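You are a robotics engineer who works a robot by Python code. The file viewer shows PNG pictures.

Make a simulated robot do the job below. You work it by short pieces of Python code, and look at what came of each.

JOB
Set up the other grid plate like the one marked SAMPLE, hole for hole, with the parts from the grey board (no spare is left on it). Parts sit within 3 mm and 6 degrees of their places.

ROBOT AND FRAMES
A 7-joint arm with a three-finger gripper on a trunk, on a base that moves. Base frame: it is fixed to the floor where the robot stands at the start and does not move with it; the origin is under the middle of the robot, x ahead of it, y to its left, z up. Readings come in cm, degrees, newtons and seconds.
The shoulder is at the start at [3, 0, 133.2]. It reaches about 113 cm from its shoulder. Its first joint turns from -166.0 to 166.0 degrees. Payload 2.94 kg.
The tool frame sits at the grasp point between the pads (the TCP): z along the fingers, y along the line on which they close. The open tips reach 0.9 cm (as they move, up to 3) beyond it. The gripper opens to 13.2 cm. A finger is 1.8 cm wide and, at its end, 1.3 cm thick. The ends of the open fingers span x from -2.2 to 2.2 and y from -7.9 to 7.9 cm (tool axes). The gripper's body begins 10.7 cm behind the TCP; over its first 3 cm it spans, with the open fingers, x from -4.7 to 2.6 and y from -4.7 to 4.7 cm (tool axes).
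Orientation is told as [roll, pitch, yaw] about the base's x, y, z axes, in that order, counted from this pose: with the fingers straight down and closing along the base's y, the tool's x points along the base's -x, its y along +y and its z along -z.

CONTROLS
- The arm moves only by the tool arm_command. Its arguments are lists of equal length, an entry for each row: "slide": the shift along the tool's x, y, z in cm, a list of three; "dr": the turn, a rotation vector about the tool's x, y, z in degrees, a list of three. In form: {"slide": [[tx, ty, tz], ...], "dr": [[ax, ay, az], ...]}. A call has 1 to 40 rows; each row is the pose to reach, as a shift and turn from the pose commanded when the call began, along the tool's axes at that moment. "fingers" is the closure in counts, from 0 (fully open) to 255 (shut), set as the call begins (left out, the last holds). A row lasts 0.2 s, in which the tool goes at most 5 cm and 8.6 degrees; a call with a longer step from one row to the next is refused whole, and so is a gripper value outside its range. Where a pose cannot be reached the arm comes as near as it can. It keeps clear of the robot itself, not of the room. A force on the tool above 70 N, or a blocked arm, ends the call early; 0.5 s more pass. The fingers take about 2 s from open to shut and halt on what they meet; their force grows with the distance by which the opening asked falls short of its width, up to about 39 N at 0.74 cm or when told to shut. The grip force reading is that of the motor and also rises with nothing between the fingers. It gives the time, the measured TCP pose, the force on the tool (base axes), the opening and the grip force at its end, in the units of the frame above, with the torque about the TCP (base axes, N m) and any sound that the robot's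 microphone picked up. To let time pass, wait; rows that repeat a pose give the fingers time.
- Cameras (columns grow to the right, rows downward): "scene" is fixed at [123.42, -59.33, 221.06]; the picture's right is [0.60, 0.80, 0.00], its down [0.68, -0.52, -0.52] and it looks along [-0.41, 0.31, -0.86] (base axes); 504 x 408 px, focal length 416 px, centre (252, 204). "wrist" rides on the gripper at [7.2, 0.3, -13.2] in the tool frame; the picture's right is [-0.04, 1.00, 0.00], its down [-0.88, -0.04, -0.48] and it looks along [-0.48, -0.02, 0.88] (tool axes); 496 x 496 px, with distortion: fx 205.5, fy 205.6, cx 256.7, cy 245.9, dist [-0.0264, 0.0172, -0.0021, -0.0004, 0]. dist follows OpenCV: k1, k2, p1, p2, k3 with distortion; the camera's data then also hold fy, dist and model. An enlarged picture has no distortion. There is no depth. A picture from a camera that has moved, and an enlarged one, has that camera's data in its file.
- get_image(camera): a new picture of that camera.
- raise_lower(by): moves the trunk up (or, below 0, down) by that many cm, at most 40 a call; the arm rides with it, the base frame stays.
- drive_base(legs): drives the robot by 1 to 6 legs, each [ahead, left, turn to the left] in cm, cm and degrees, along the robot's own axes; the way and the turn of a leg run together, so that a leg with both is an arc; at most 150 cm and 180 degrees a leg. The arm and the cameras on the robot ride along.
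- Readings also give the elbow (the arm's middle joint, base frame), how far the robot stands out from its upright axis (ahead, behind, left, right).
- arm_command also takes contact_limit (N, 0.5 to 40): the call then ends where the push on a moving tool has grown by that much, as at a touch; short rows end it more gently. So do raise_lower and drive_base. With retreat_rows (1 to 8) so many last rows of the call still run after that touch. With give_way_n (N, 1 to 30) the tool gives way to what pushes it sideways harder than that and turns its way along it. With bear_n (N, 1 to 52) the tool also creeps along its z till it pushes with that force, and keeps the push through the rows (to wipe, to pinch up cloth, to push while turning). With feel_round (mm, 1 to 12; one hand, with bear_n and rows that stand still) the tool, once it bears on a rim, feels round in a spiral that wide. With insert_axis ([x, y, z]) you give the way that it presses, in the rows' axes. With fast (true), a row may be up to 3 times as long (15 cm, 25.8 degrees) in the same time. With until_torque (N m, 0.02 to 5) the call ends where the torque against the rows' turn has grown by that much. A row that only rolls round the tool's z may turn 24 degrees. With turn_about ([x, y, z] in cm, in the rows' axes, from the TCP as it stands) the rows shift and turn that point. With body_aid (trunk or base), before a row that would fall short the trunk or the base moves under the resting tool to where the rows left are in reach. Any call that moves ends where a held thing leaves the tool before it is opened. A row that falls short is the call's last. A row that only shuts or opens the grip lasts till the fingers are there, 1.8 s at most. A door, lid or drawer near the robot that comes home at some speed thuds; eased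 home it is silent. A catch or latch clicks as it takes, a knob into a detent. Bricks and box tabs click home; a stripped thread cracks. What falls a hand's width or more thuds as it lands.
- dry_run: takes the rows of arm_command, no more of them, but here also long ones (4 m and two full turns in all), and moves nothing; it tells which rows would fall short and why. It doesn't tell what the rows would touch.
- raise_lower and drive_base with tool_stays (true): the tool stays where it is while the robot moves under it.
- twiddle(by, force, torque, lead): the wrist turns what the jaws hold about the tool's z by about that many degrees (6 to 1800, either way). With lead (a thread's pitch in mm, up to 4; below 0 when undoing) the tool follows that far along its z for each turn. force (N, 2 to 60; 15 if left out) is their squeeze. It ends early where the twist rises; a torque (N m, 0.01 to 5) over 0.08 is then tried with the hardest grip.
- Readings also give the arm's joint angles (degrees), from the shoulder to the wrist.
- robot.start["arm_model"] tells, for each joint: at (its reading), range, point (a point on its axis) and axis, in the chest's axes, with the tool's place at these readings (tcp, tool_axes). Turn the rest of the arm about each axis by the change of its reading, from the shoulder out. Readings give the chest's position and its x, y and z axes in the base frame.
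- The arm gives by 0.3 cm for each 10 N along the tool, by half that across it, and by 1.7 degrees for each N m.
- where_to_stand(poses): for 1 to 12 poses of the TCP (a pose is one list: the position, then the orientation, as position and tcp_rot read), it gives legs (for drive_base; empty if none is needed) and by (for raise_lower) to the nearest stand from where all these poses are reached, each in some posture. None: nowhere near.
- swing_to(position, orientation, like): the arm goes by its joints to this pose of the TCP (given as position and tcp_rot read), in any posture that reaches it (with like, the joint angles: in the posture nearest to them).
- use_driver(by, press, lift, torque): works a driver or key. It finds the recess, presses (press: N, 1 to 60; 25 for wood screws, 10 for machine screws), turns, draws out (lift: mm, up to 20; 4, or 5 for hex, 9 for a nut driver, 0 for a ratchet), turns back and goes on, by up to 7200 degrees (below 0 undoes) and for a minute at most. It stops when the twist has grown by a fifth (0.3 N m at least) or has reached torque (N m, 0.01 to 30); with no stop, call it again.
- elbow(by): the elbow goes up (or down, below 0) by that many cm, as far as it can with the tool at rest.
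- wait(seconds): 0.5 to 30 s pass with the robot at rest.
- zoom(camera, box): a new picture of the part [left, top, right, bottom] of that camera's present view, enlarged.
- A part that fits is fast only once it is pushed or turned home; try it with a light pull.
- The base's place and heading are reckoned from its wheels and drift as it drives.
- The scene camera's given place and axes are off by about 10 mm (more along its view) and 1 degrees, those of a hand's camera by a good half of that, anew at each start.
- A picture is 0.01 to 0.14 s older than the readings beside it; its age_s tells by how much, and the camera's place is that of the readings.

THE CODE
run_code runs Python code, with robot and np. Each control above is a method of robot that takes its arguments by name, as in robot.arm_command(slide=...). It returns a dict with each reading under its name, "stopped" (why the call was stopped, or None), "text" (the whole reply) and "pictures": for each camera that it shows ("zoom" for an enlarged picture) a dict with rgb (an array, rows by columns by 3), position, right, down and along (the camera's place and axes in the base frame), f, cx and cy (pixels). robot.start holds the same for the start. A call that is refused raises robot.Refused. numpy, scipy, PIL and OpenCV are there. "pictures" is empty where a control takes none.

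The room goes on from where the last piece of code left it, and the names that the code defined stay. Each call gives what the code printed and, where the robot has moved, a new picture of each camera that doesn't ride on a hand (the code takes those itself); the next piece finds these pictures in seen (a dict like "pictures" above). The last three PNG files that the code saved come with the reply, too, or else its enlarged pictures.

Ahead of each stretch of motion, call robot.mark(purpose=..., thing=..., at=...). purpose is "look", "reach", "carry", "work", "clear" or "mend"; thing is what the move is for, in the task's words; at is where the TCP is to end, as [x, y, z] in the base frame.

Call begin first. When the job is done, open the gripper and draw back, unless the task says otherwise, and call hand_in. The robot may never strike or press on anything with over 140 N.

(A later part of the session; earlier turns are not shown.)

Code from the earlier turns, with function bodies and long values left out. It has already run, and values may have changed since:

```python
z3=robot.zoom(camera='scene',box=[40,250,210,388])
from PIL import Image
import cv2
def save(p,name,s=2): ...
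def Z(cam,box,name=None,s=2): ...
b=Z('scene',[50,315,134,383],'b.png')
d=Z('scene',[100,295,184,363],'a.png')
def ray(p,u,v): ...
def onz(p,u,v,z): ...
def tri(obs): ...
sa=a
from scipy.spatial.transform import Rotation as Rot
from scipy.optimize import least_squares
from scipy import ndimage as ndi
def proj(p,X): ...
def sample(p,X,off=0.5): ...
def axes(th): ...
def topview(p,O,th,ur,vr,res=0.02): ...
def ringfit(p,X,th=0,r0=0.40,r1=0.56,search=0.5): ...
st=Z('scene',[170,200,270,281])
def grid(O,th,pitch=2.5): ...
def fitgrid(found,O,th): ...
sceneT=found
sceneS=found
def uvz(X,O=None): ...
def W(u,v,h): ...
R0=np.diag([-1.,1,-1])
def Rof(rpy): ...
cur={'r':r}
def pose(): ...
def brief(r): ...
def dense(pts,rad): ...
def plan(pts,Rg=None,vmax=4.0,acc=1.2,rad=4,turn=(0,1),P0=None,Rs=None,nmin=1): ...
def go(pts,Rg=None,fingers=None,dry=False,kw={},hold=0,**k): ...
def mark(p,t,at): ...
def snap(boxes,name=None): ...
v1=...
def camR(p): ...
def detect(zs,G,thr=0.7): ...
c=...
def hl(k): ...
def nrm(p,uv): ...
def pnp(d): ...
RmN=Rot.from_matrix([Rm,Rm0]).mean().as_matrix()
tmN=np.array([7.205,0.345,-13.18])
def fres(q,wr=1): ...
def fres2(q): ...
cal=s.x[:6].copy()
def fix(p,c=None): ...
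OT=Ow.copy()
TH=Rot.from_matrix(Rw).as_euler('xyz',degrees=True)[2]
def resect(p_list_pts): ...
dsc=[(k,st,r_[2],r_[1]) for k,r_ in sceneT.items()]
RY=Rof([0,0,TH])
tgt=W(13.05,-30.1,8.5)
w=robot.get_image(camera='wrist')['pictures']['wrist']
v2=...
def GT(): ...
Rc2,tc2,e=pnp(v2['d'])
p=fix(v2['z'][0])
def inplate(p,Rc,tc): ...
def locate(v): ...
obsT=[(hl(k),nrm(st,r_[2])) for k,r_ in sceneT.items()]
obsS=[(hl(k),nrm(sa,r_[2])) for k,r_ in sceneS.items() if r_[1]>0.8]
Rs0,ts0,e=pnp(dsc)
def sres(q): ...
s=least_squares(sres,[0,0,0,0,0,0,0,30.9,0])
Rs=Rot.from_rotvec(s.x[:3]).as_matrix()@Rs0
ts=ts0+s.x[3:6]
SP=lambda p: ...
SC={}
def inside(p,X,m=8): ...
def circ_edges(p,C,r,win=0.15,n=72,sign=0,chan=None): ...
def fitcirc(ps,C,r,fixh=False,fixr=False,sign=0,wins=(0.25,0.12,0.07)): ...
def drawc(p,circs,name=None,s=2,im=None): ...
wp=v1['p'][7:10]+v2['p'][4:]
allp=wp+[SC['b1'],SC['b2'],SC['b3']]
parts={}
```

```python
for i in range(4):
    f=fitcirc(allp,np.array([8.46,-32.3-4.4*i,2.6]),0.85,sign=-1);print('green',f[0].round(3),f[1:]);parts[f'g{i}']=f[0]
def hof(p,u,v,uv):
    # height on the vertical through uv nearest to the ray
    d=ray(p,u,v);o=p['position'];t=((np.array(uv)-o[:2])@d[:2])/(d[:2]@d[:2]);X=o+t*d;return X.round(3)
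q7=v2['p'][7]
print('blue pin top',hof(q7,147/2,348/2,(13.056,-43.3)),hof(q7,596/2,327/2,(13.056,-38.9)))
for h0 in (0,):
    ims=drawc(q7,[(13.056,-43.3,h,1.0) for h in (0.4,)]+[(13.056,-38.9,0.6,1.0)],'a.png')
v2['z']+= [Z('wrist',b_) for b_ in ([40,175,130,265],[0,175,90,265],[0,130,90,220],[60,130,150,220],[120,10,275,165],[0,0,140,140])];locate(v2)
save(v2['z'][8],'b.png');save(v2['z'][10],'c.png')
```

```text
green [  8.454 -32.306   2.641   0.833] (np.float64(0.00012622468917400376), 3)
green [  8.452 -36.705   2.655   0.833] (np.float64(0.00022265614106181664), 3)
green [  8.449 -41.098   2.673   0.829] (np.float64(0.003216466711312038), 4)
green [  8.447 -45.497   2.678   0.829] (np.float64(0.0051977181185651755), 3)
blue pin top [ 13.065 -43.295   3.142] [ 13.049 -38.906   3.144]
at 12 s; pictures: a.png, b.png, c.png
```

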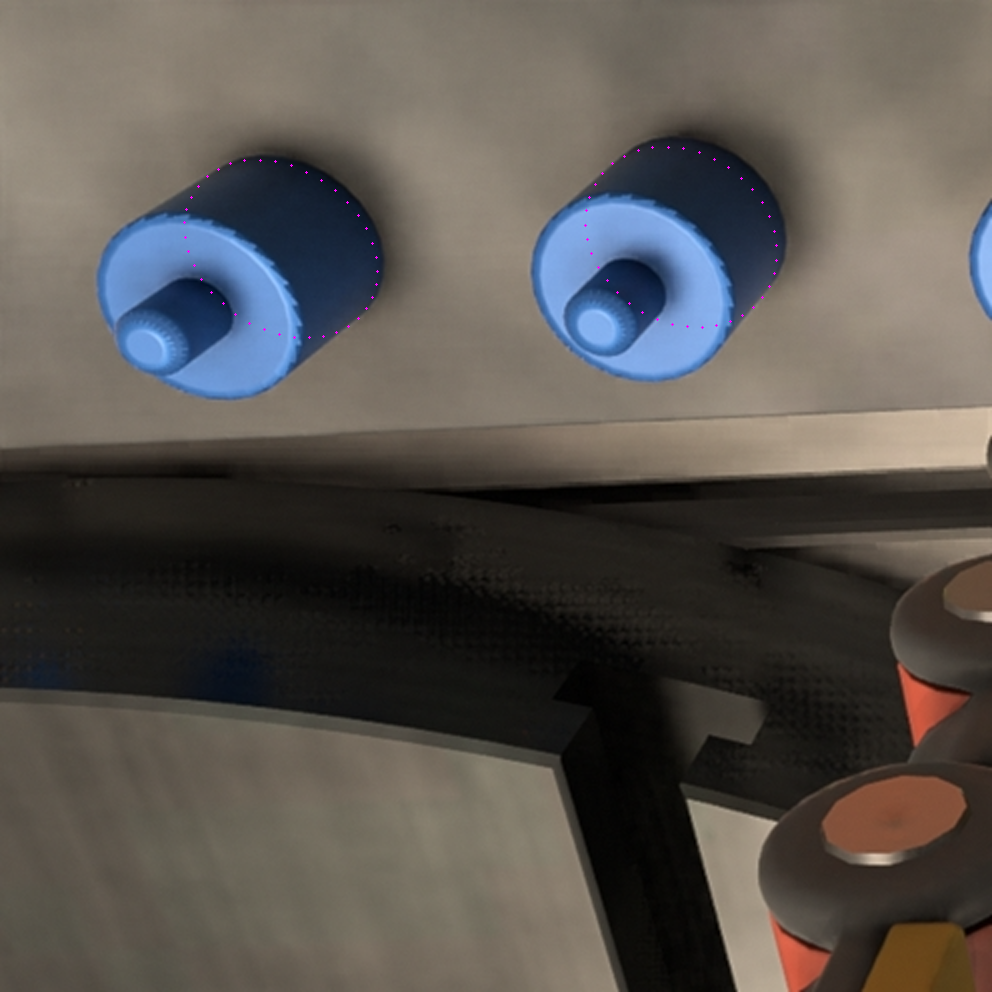

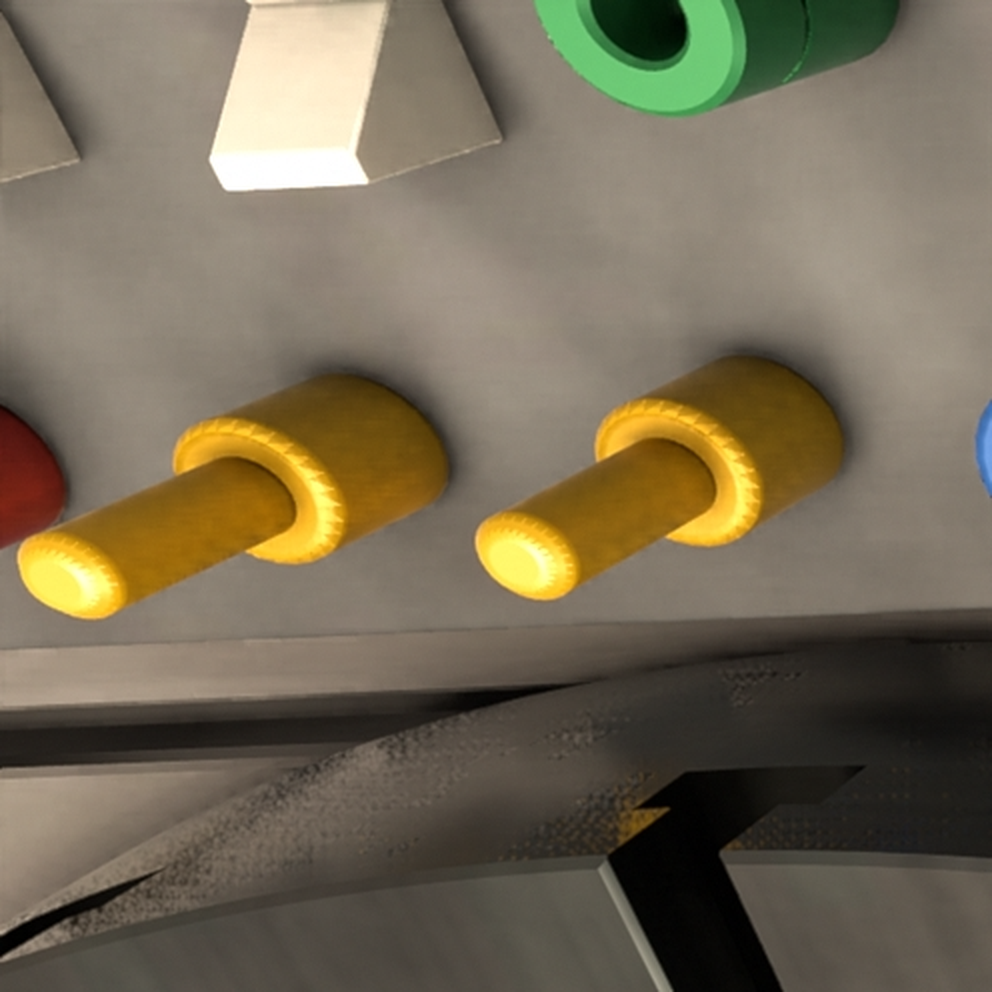

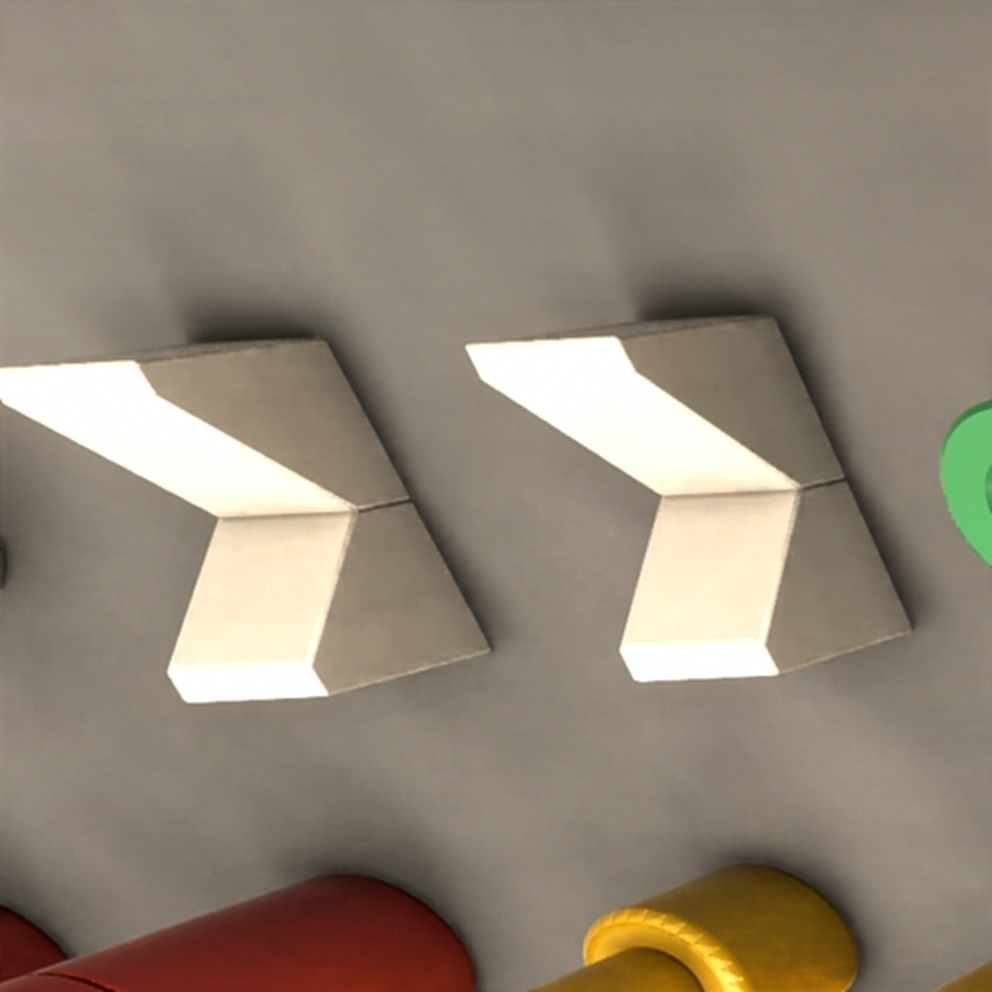

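```python
def mount(): return RmN@Rot.from_rotvec(cal[3:6],degrees=True).as_matrix(),tmN+cal[:3]
def tcpvis(v):
    Rq,t=mount();Rcam=v['Rc'].T;pc=-v['Rc'].T@v['tc'];Rt=Rcam@Rq.T
    return pc-Rt@t,Rt
def rpy(R): return Rot.from_matrix(R@R0).as_euler('xyz',degrees=True)
for v in (v1,v2):
    P_,R_=tcpvis(v);print(P_.round(3),rpy(R_).round(2),uvz(v['r']['position']).round(3),v['r']['tcp_rot'])
# commanded orientation is tracked along the chain of calls
st8={'Rc':Rof([0.2,-0.1,10.7])}
def Rplate(): return Rot.from_euler('z',TH,degrees=True).as_matrix()
def mv(pts,yaw=None,fingers=None,kw={},hold=0,P0=None,tilt=(0,0),**k):
    """pts in the plate frame; P0: where the TCP is now in that frame"""
    Rs_=st8['Rc'];Rg=Rs_ if yaw is None else Rplate()@Rof([tilt[0],tilt[1],yaw])
    P0w=pose()[0] if P0 is None else W(*P0)
    sl,dr=plan([W(*x) for x in pts],Rg,P0=P0w,Rs=Rs_,**k)
    sl+=[sl[-1]]*hold;dr+=[dr[-1]]*hold
    a_=dict(slide=sl,dr=dr,**kw)
    if fingers is not None:a_['fingers']=int(fingers)
    r=robot.arm_command(**a_);cur['r']=r;brief(r)
    Rm_=Rof(r['tcp_rot']);dv=Rot.from_matrix(Rg.T@Rm_).as_rotvec()
    big=np.degrees(np.linalg.norm(dv))>1.5
    loaded=np.linalg.norm(r['ft_torque'])>0.15
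    st8['Rc']=Rm_ if big and not loaded else Rg@Rot.from_rotvec(dv*(0 if loaded else 0.15)).as_matrix()
    return r
def grip(n,rows_=1):
    r=robot.arm_command(slide=[[0,0,0]]*rows_,dr=[[0,0,0]]*rows_,fingers=int(n));cur['r']=r;brief(r);return r
PLB=[[330,70,440,180],[400,70,496,180],[320,130,430,240],[390,130,496,236]]
def boxaround(X,half,pw=None):
    uv=proj(pw,X);u_=np.clip(uv[0],half,496-half);v_=np.clip(uv[1],half,496-half)
    return [int(u_-half),int(v_-half),int(u_+half),int(v_+half)]
def toplate(p):
    q=fix(p);Rp=Rplate();o=dict(q);o['position']=Rp.T@(q['position']-OT)
    for k in('right','down','along'):o[k]=Rp.T@q[k]
    return o
occupied=set()
def look(extra=[],name=None,hand=True):
    w=robot.get_image(camera='wrist')['pictures']['wrist'];pw=toplate(w)
    ks=[k for k in grid(np.zeros(3),0) if k not in occupied]
    uv=np.array([proj(pw,hl(k)) for k in ks]);dep=np.array([(hl(k)-pw['position'])@pw['along'] for k in ks])
    ang=np.array([np.linalg.norm(np.cross(hl(k)-pw['position'],pw['along'])) for k in ks])/dep
    ok=(uv[:,0]>8)&(uv[:,0]<488)&(uv[:,1]>8)&(uv[:,1]<325)&(dep>3)&(ang<1.7)
    boxes=[]
    if ok.sum()>=6:
        lo=uv[ok].min(0)-14;hi=uv[ok].max(0)+14;lo=np.maximum(lo,0);hi=np.minimum(hi,496);S=140
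        nx,ny=[max(1,int(np.ceil((hi[i]-lo[i]-20)/(S-20)))) for i in (0,1)]
        for x in np.linspace(lo[0],max(lo[0],hi[0]-S),nx):
            for y in np.linspace(lo[1],max(lo[1],hi[1]-S),ny):
                x0=int(min(x,496-S));y0=int(min(y,496-S));bx=[x0,y0,x0+S,y0+S]
                if ((uv[ok,0]>x0)&(uv[ok,0]<x0+S)&(uv[ok,1]>y0)&(uv[ok,1]<y0+S)).sum()>1: boxes.append(bx)
    nb=len(boxes)
    ex=([[215,190,305,280]] if hand else [])+[e_ if len(e_)==4 else boxaround(np.array(e_[0],float),e_[1],pw) for e_ in extra]
    v=snap(ex+boxes);v['w']=w;v['d']=[]
    zs=v['z'][len(ex):]
    for p in zs:
        pp=toplate(p)
        for k in ks:
            r_=ringfit(pp,hl(k),search=0.4)
            if r_ and r_[1]>0.8 and 22<min(r_[2]) and max(r_[2])<474: v['d'].append((k,p,r_[2],r_[1]))
    v['ok']=False
    kk=set(x[0] for x in v['d'])
    if len(kk)>=8 and len(set(k[0] for k in kk))>1 and len(set(k[1] for k in kk))>2:
        for it in range(3):
            _,_,e_=pnp(v['d']);n_=np.linalg.norm(e_,axis=1);v['d']=[x for x,y in zip(v['d'],n_) if y<max(3*np.median(n_),1e-4)]
        rms=locate(v);v['P'],v['R']=tcpvis(v);v['ok']=True;v['pw']=inplate(w,v['Rc'],v['tc'])
        print('vis',len(v['d']),'rms %.3f'%rms,'tcp',v['P'].round(3),'rpy',rpy(v['R']).round(2),'vis-read',(v['P']-uvz(cur['r']['position'])).round(3))
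    else:
        v['p']=[toplate(p) for p in v['z']];v['pw']=pw;v['P']=uvz(cur['r']['position']);v['R']=Rplate().T@pose()[1];print('no grid in view')
    if name: save(v['z'][0],name)
    return v
P_,R_=tcpvis(v2)
mark('reach','blue pin',W(13.056,-30.1,3.7))
r=mv([[13.056,-30.1,3.7]],yaw=0,fingers=198,P0=P_,acc=0.8)
v3=look(name='a.png')
```

```text
[  8.592 -29.692  18.912] [-0.2   0.19  0.7 ] [  8.62  -29.665  18.942] [-0.2, 0.1, 11.2]
[ 13.051 -30.161   8.414] [0.4  0.08 0.14] [ 13.1   -30.13    8.422] [0.3, -0.1, 10.6]
t 13.4 pos [77.01, -45.96, 94.95] uvh [ 13.07 -30.09   3.71] rot [0.1, 0.1, 10.6] F [0.2, -0.7, 1.0] T [0.0, -0.01, 0.02] open 2.97 grip 0.0 stop None
    ["joints allow a turn about the tool's z of: [170.0, -170.0]"]
vis 50 rms 0.010 tcp [ 12.932 -30.025   3.726] rpy [0.29 0.22 0.15] vis-read [-0.135  0.069  0.013]
at 13 s; pictures: scene, a.png
```

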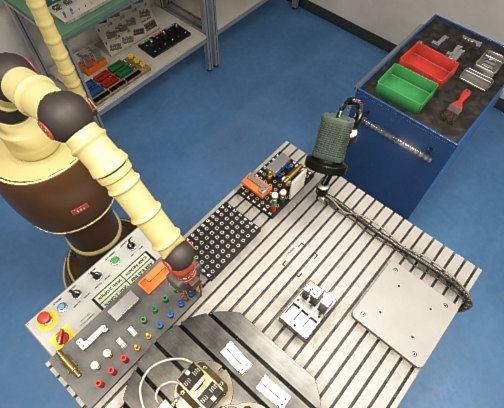

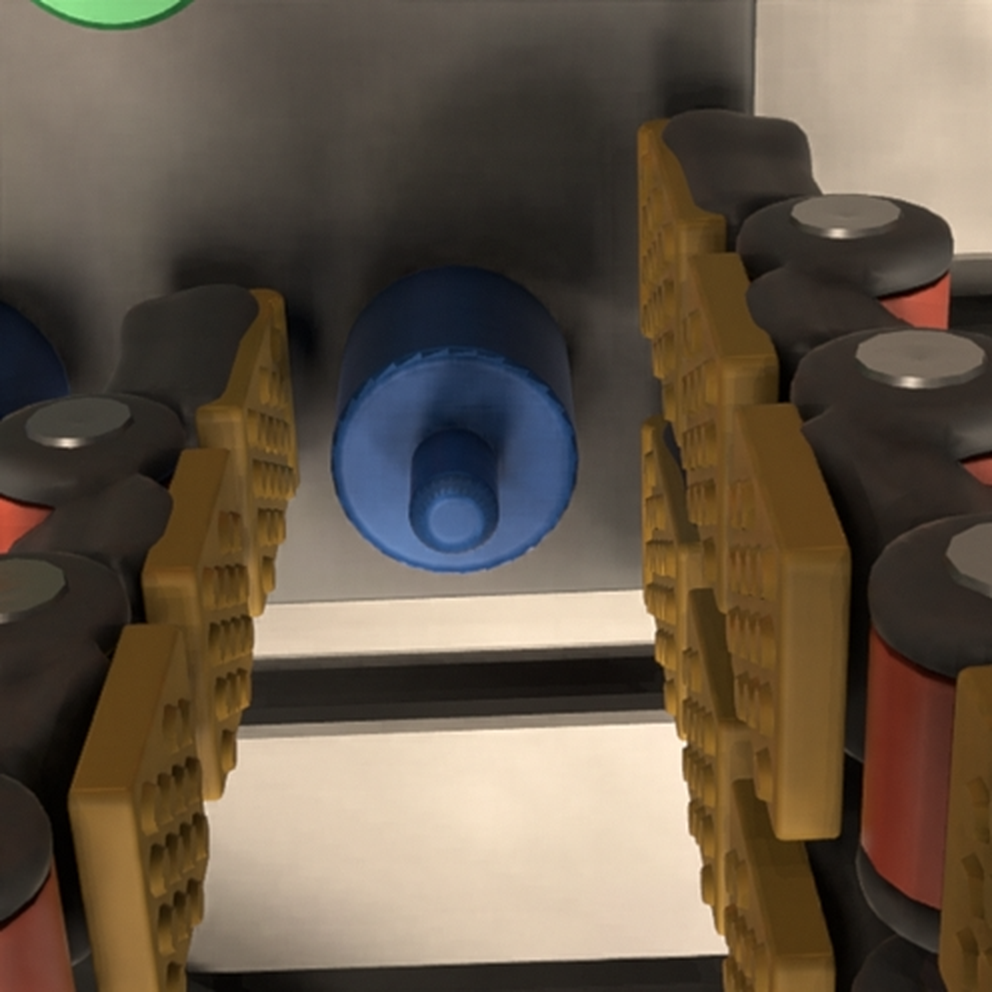

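```python
r=mv([[13.056,-30.12,3.7]],fingers=255,P0=v3['P'],hold=4)
v4=look(name='a.png')
```

```text
t 14.4 pos [77.06, -45.93, 94.79] uvh [ 13.12 -30.07   3.55] rot [0.0, 0.2, 10.6] F [0.8, -1.8, 0.4] T [-0.07, -0.02, -0.01] open 1.94 grip 38.8 stop None
    ['mean force: [0.47, -1.34, -0.3]', "joints allow a turn about the tool's z of: [170.0, -170.0]"]
vis 33 rms 0.006 tcp [ 13.09  -30.078   3.573] rpy [0.14 0.27 0.14] vis-read [-0.031 -0.005  0.021]
at 14 s; pictures: scene, a.png
```

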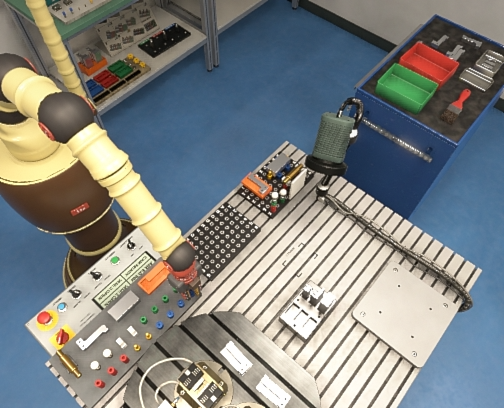

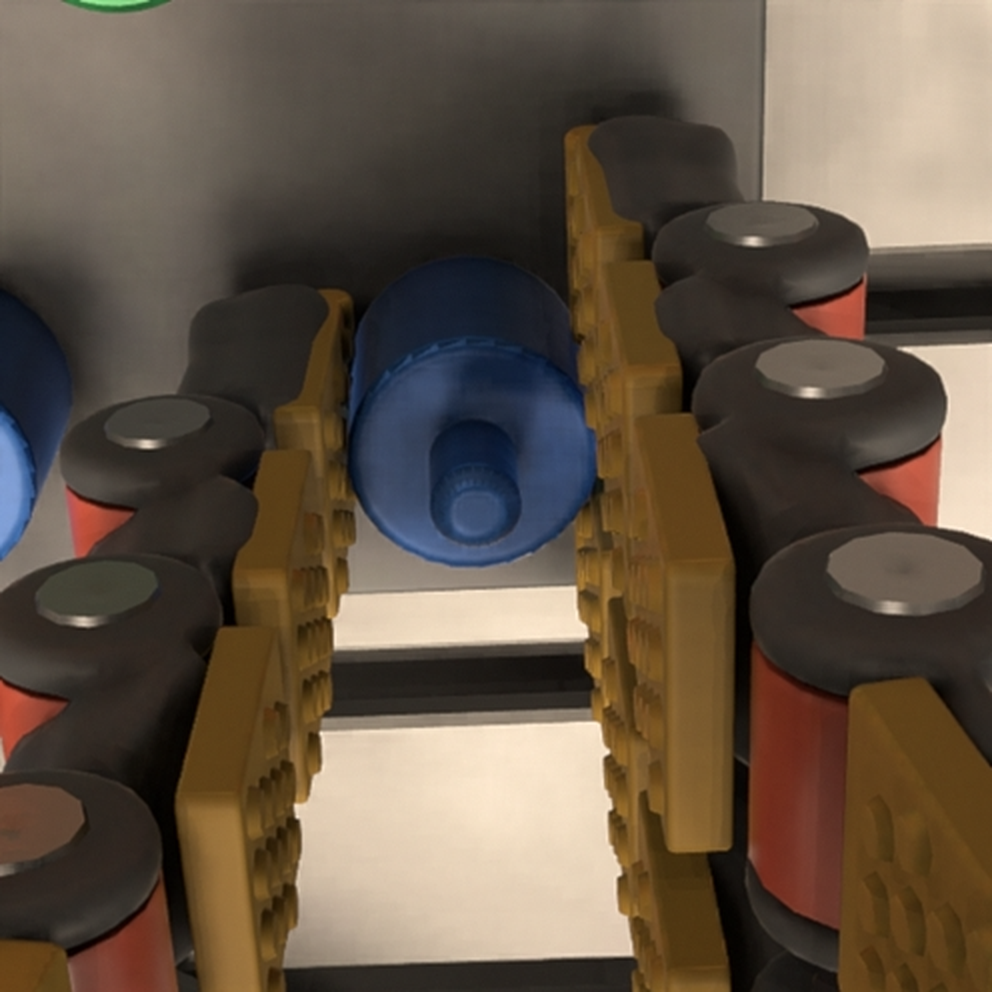

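```python
mark('carry','blue pin',W(13.09,-30.08,6.0))
r=mv([[13.09,-30.08,6.0]],P0=v4['P'],kw=dict(contact_limit=25),vmax=0.6)
v5=look(name='a.png')
sg=Z('scene',[155,255,225,312],'b.png')
```

```text
t 15.8 pos [77.01, -45.74, 97.27] uvh [ 13.11 -29.88   6.03] rot [0.1, 0.2, 10.6] F [-0.6, 0.8, -0.3] T [-0.01, -0.03, -0.01] open 1.94 grip 39.0 stop None
    ["joints allow a turn about the tool's z of: [170.0, -170.0]"]
vis 55 rms 0.008 tcp [ 13.096 -29.978   6.053] rpy [0.27 0.26 0.13] vis-read [-0.01  -0.101  0.021]
at 16 s; pictures: scene, a.png, b.png
```

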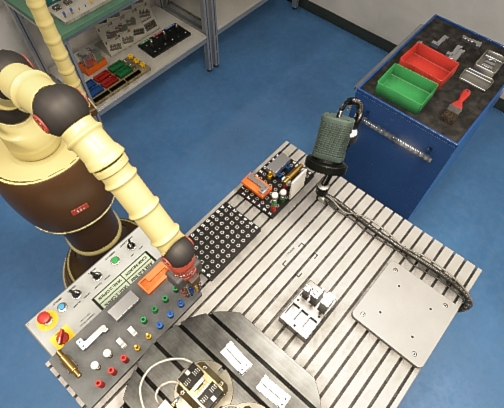

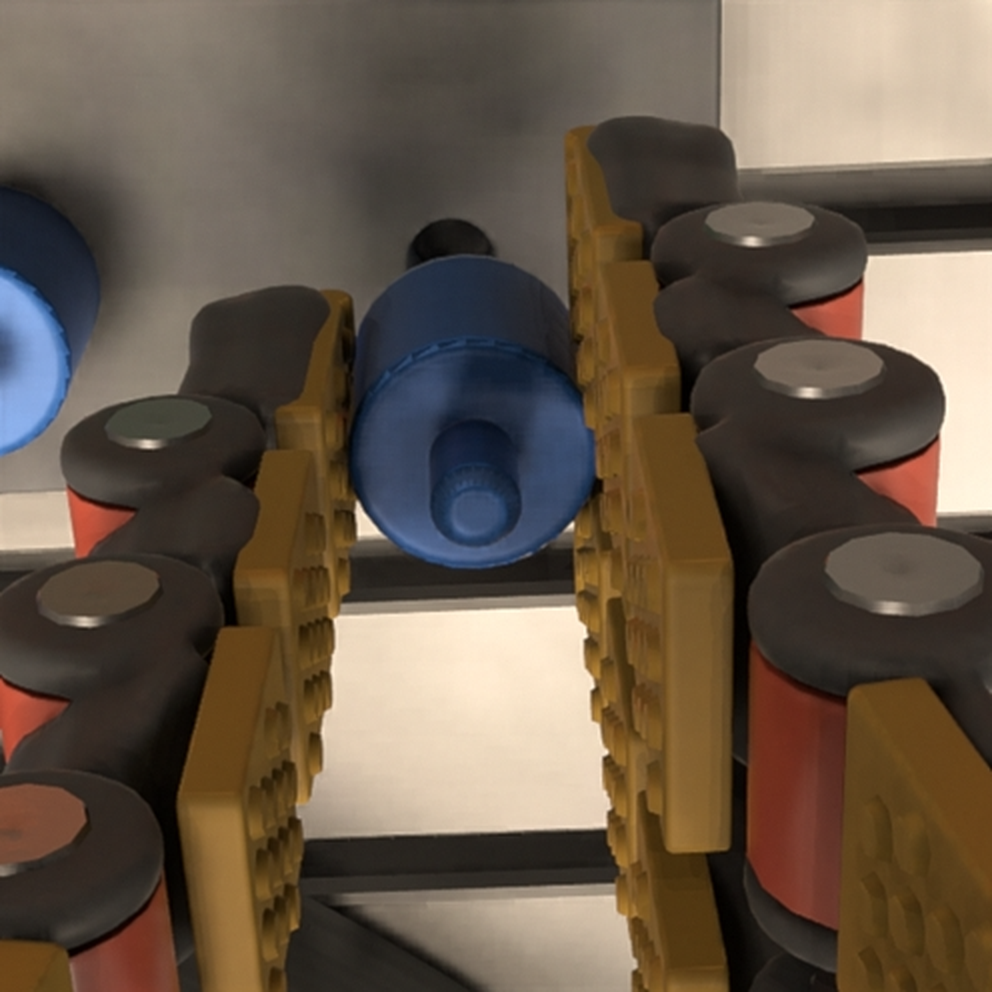

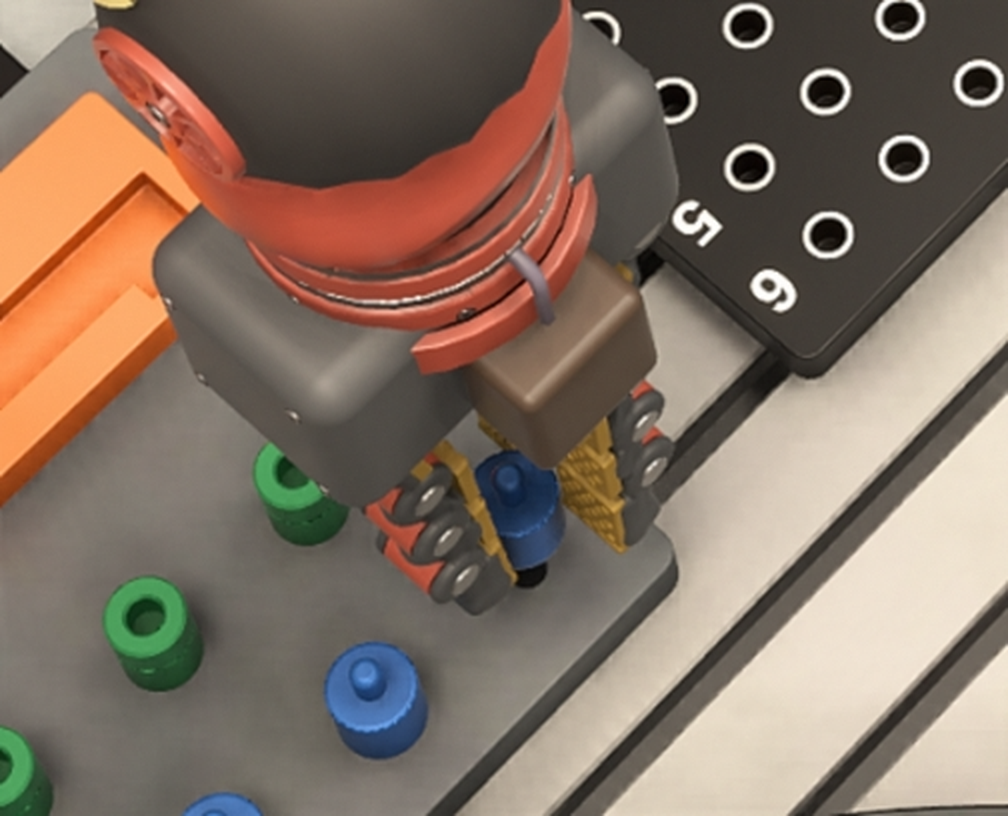

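```python
for h in (0.2,0.3,0.4):
    f=fitcirc([v5['p'][0]],np.array([13.056,-30.1,h]),0.4,fixh=True,sign=1,wins=(0.12,0.07));print(h,f)
def intool(v,X): return v['R'].T@(np.array(X,float)-v['P'])
def toolpic(p):
    Rq,t=mount();q=dict(p);q['position']=t;q['right'],q['down'],q['along']=Rq.T;return q
for v in (v4,v5):
    f=fitcirc([toolpic(v['z'][0])],np.array([0,0,1.45]),0.98,fixh=True,wins=(0.12,0.07));print(f)
print(intool(v4,[13.056,-30.1,2.12]),intool(v4,[13.056,-30.1,0.3]))
hb=intool(v4,[13.056,-30.1,0.3])
def tcpfor(X,hb,R=None,yaw=0):
    R=Rof([0,0,yaw]) if R is None else R; return np.array(X,float)-R@hb
T=tcpfor(hl('B1')+[0,0,2.2],hb)
mark('carry','blue pin',W(*T))
r=mv([[11.5,-27,8],[1.5,-5.5,8],T],yaw=0,P0=v5['P'],rad=6)
v6=look(name='a.png')
print('base',(v6['P']+v6['R']@hb).round(3))
save(v6['w'],'b.png')
```

```text
0.2 (array([ 13.03488805, -30.09458615,   0.20000006,   0.43496796]), np.float64(0.004747546761915494), 1)
0.3 (array([ 12.99813017, -30.09368975,   0.30000007,   0.43187904]), np.float64(0.005080001431441494), 1)
0.4 (array([ 12.96363467, -30.09003885,   0.40000006,   0.43067183]), np.float64(0.0025948395452081996), 1)
(array([-0.00072938,  0.05734137,  1.44999959,  0.99057963]), np.float64(0.008499061580399925), 1)
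(array([-0.02114561,  0.06135351,  1.44999962,  0.98331467]), np.float64(0.007374541986105376), 1)
[ 0.02697864 -0.02496528  1.45337125] [ 0.01825536 -0.02940125  3.27334493]
t 18.6 pos [59.27, -21.09, 96.74] uvh [ 0.16 -2.4   5.5 ] rot [0.1, 0.2, 10.6] F [1.3, 0.0, -0.1] T [-0.01, -0.04, 0.01] open 1.94 grip 39.1 stop None
    ["joints allow a turn about the tool's z of: [140.0, -200.0]"]
vis 39 rms 0.009 tcp [ 0.113 -2.432  5.463] rpy [0.22 0.25 0.11] vis-read [-0.049 -0.027 -0.04 ]
base [ 0.08  -2.449  2.19 ]
at 19 s; pictures: scene, a.png, b.png
```

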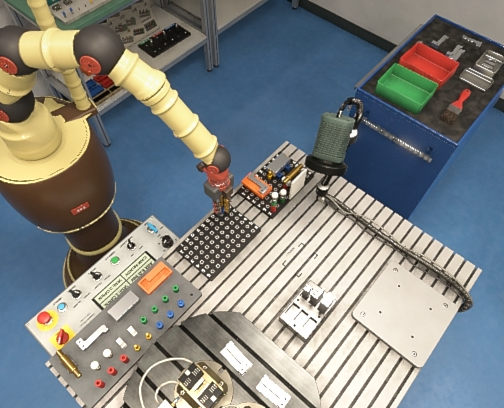

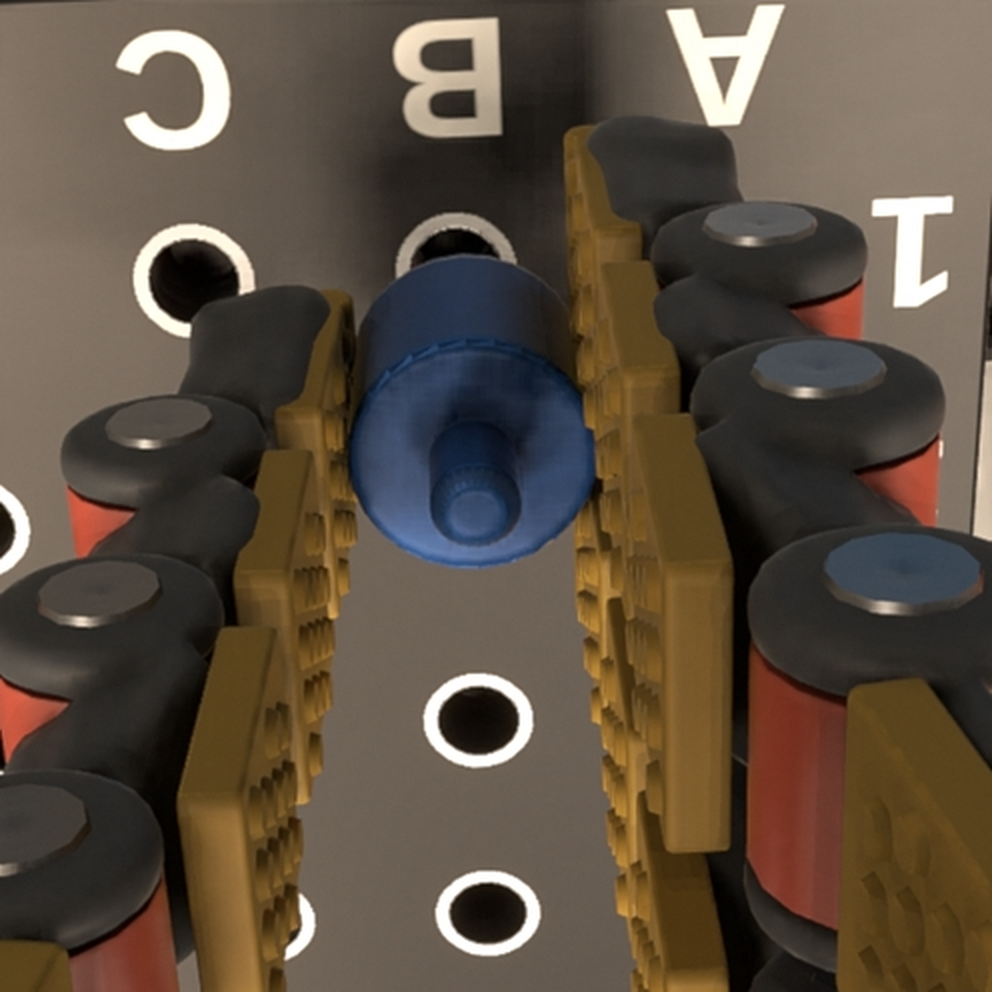

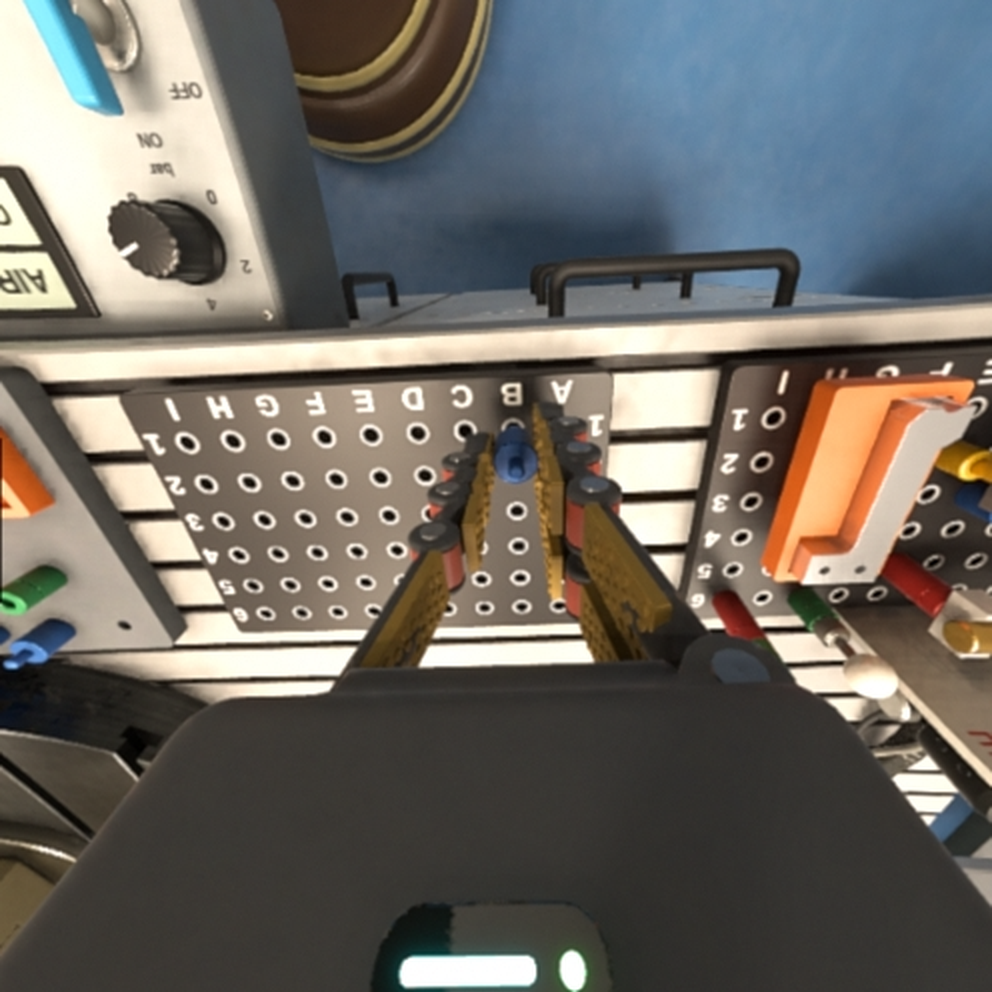

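```python
v6['z']+=[Z('wrist',b_) for b_ in ([370,170,496,296],[345,260,465,380],[410,250,496,336])];locate(v6)
save(v6['z'][-3],'b.png');save(v6['z'][-2],'c.png')
hb=np.array([-0.01,0.06,3.42])
base=v6['P']+v6['R']@hb;print(base)
T=v6['P']+(hl('B1')-base)
mark('carry','blue pin',W(*T))
r=mv([T+[0,0,1.4],T+[0,0,-0.15]],P0=v6['P'],kw=dict(contact_limit=8),vmax=0.35,rad=0.3)
v7=look(name='a.png');print('base',(v7['P']+v7['R']@hb).round(3))
```

```text
[ 0.10772188 -2.35891667  2.04316447]
t 20.5 pos [59.26, -21.36, 95.45] uvh [ 0.1  -2.67  4.21] rot [0.1, 0.2, 10.6] F [-0.6, 0.5, 0.2] T [0.06, -0.02, -0.02] open 1.94 grip 38.7 stop stopped in row 7: the force on the tool changed by as much as was asked; the commanded pose now lies on the row's line, as far along as the tool got
    ["joints allow a turn about the tool's z of: [140.0, -200.0]", "stopped in row 7: the force on the tool changed by as much as was asked; the commanded pose now lies on the row's line, as far along as the tool got"]
vis 23 rms 0.004 tcp [ 0.091 -2.612  4.161] rpy [0.24 0.35 0.11] vis-read [-0.011  0.056 -0.051]
base [ 0.079 -2.538  0.741]
at 21 s; pictures: scene, b.png, c.png, a.png
```

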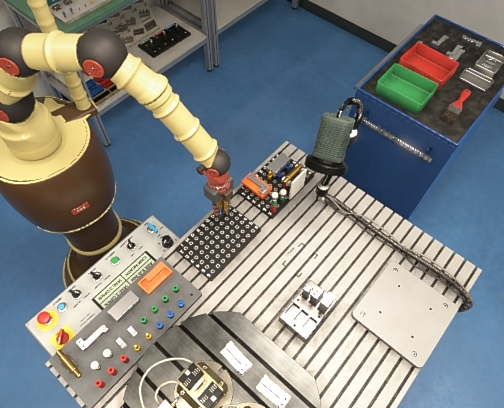

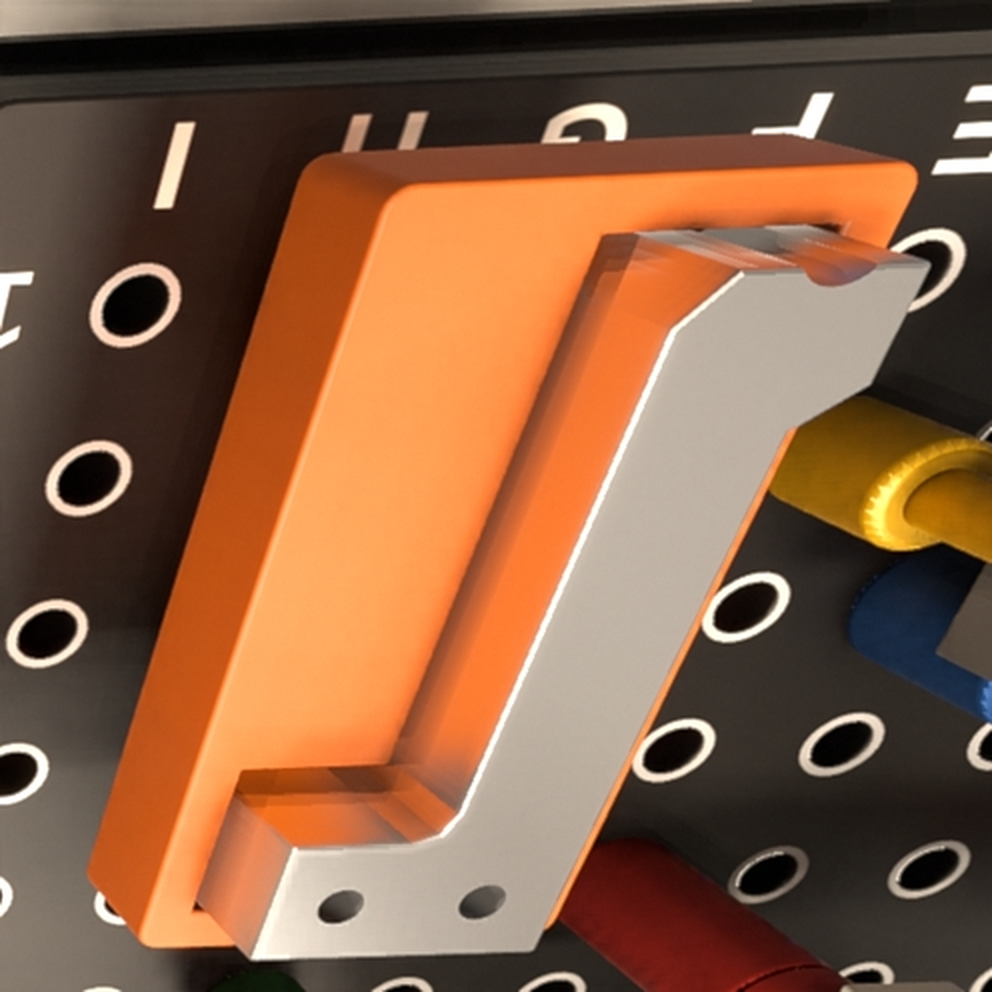

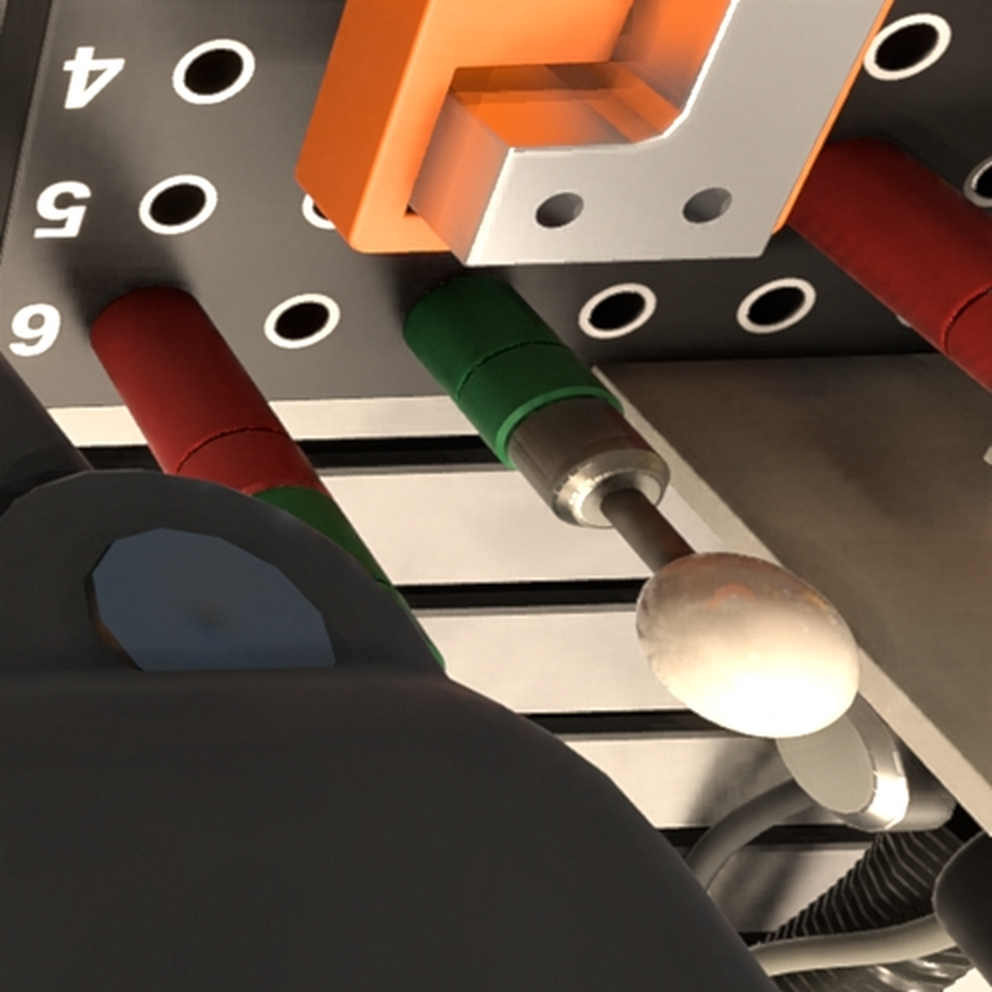

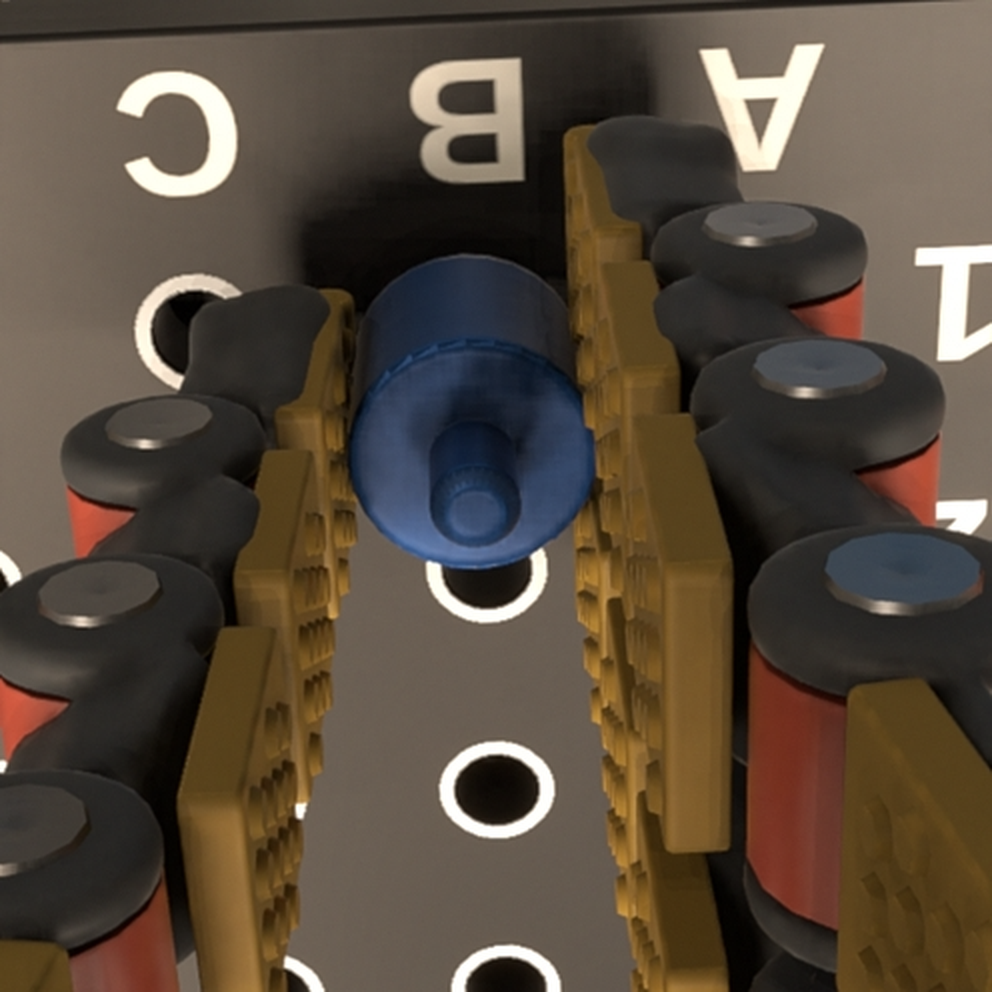

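```python
base=v7['P']+v7['R']@hb
T=v7['P']+(hl('B1')-base)
r=mv([T+[-0.02,0,0.74],T+[-0.02,0,-0.2]],P0=v7['P'],kw=dict(contact_limit=14),vmax=0.2,rad=0.05)
v8=look(name='a.png');print('base',(v8['P']+v8['R']@hb).round(3))
```

```text
t 22.1 pos [59.18, -21.4, 95.51] uvh [ 0.02 -2.69  4.27] rot [0.1, 0.2, 10.6] F [-0.3, 0.9, 1.1] T [-0.01, 0.0, 0.01] open 1.94 grip 39.1 stop stopped in row 5: the force on the tool changed by as much as was asked; the commanded pose now lies on the row's line, as far along as the tool got
    ["joints allow a turn about the tool's z of: [140.0, -200.0]", "stopped in row 5: the force on the tool changed by as much as was asked; the commanded pose now lies on the row's line, as far along as the tool got"]
vis 26 rms 0.003 tcp [-0.062 -2.684  4.223] rpy [0.15 0.42 0.13] vis-read [-0.079  0.009 -0.049]
base [-0.078 -2.615  0.803]
at 22 s; pictures: scene, a.png
```

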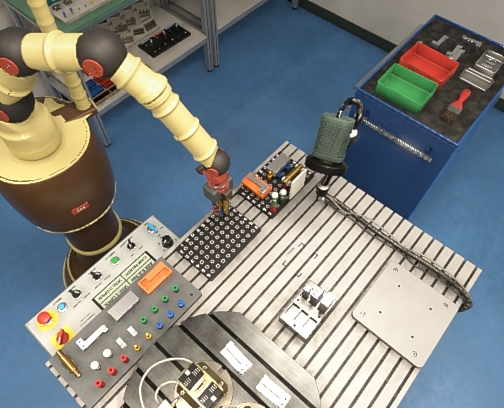

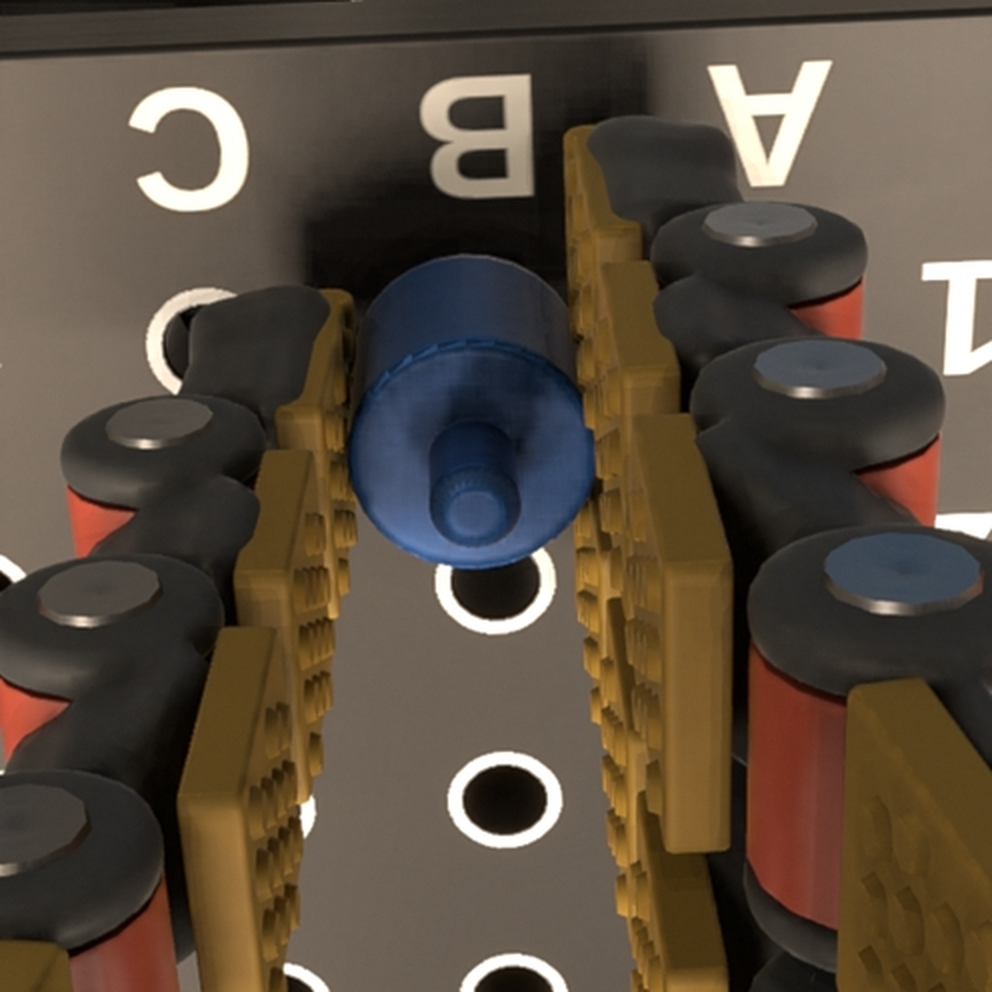

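```python
def seat(n=18,fr=3,rows_=3,sl=(0,0,0)):
    r=robot.arm_command(slide=[list(sl)]*rows_,dr=[[0,0,0]]*rows_,bear_n=n,feel_round=fr);cur['r']=r;brief(r);return r
mark('work','blue pin',W(0,-2.56,3.42))
r=seat()
v9=look(name='a.png');print('base',(v9['P']+v9['R']@hb).round(3))
```

```text
t 27.2 pos [59.3, -21.16, 94.54] uvh [ 0.18 -2.48  3.3 ] rot [0.6, 0.8, 10.6] F [-0.2, -0.4, 2.1] T [-0.01, -0.01, -0.02] open 1.94 grip 39.3 stop stopped in row 3: it sank and bears again, or is held from two sides; the commanded pose is now the measured one
    ['mean force: [-0.29, -0.14, 7.86]', "joints allow a turn about the tool's z of: [140.0, -200.0]", 'the tool went since the first touch: [0.19, 0.21, -0.9]', 'stopped in row 3: it sank and bears again, or is held from two sides; the commanded pose is now the measured one']
vis 33 rms 0.006 tcp [ 0.109 -2.544  3.324] rpy [0.54 1.04 0.07] vis-read [-0.068 -0.065  0.022]
base [ 0.057 -2.452 -0.095]
at 27 s; pictures: scene, a.png
```

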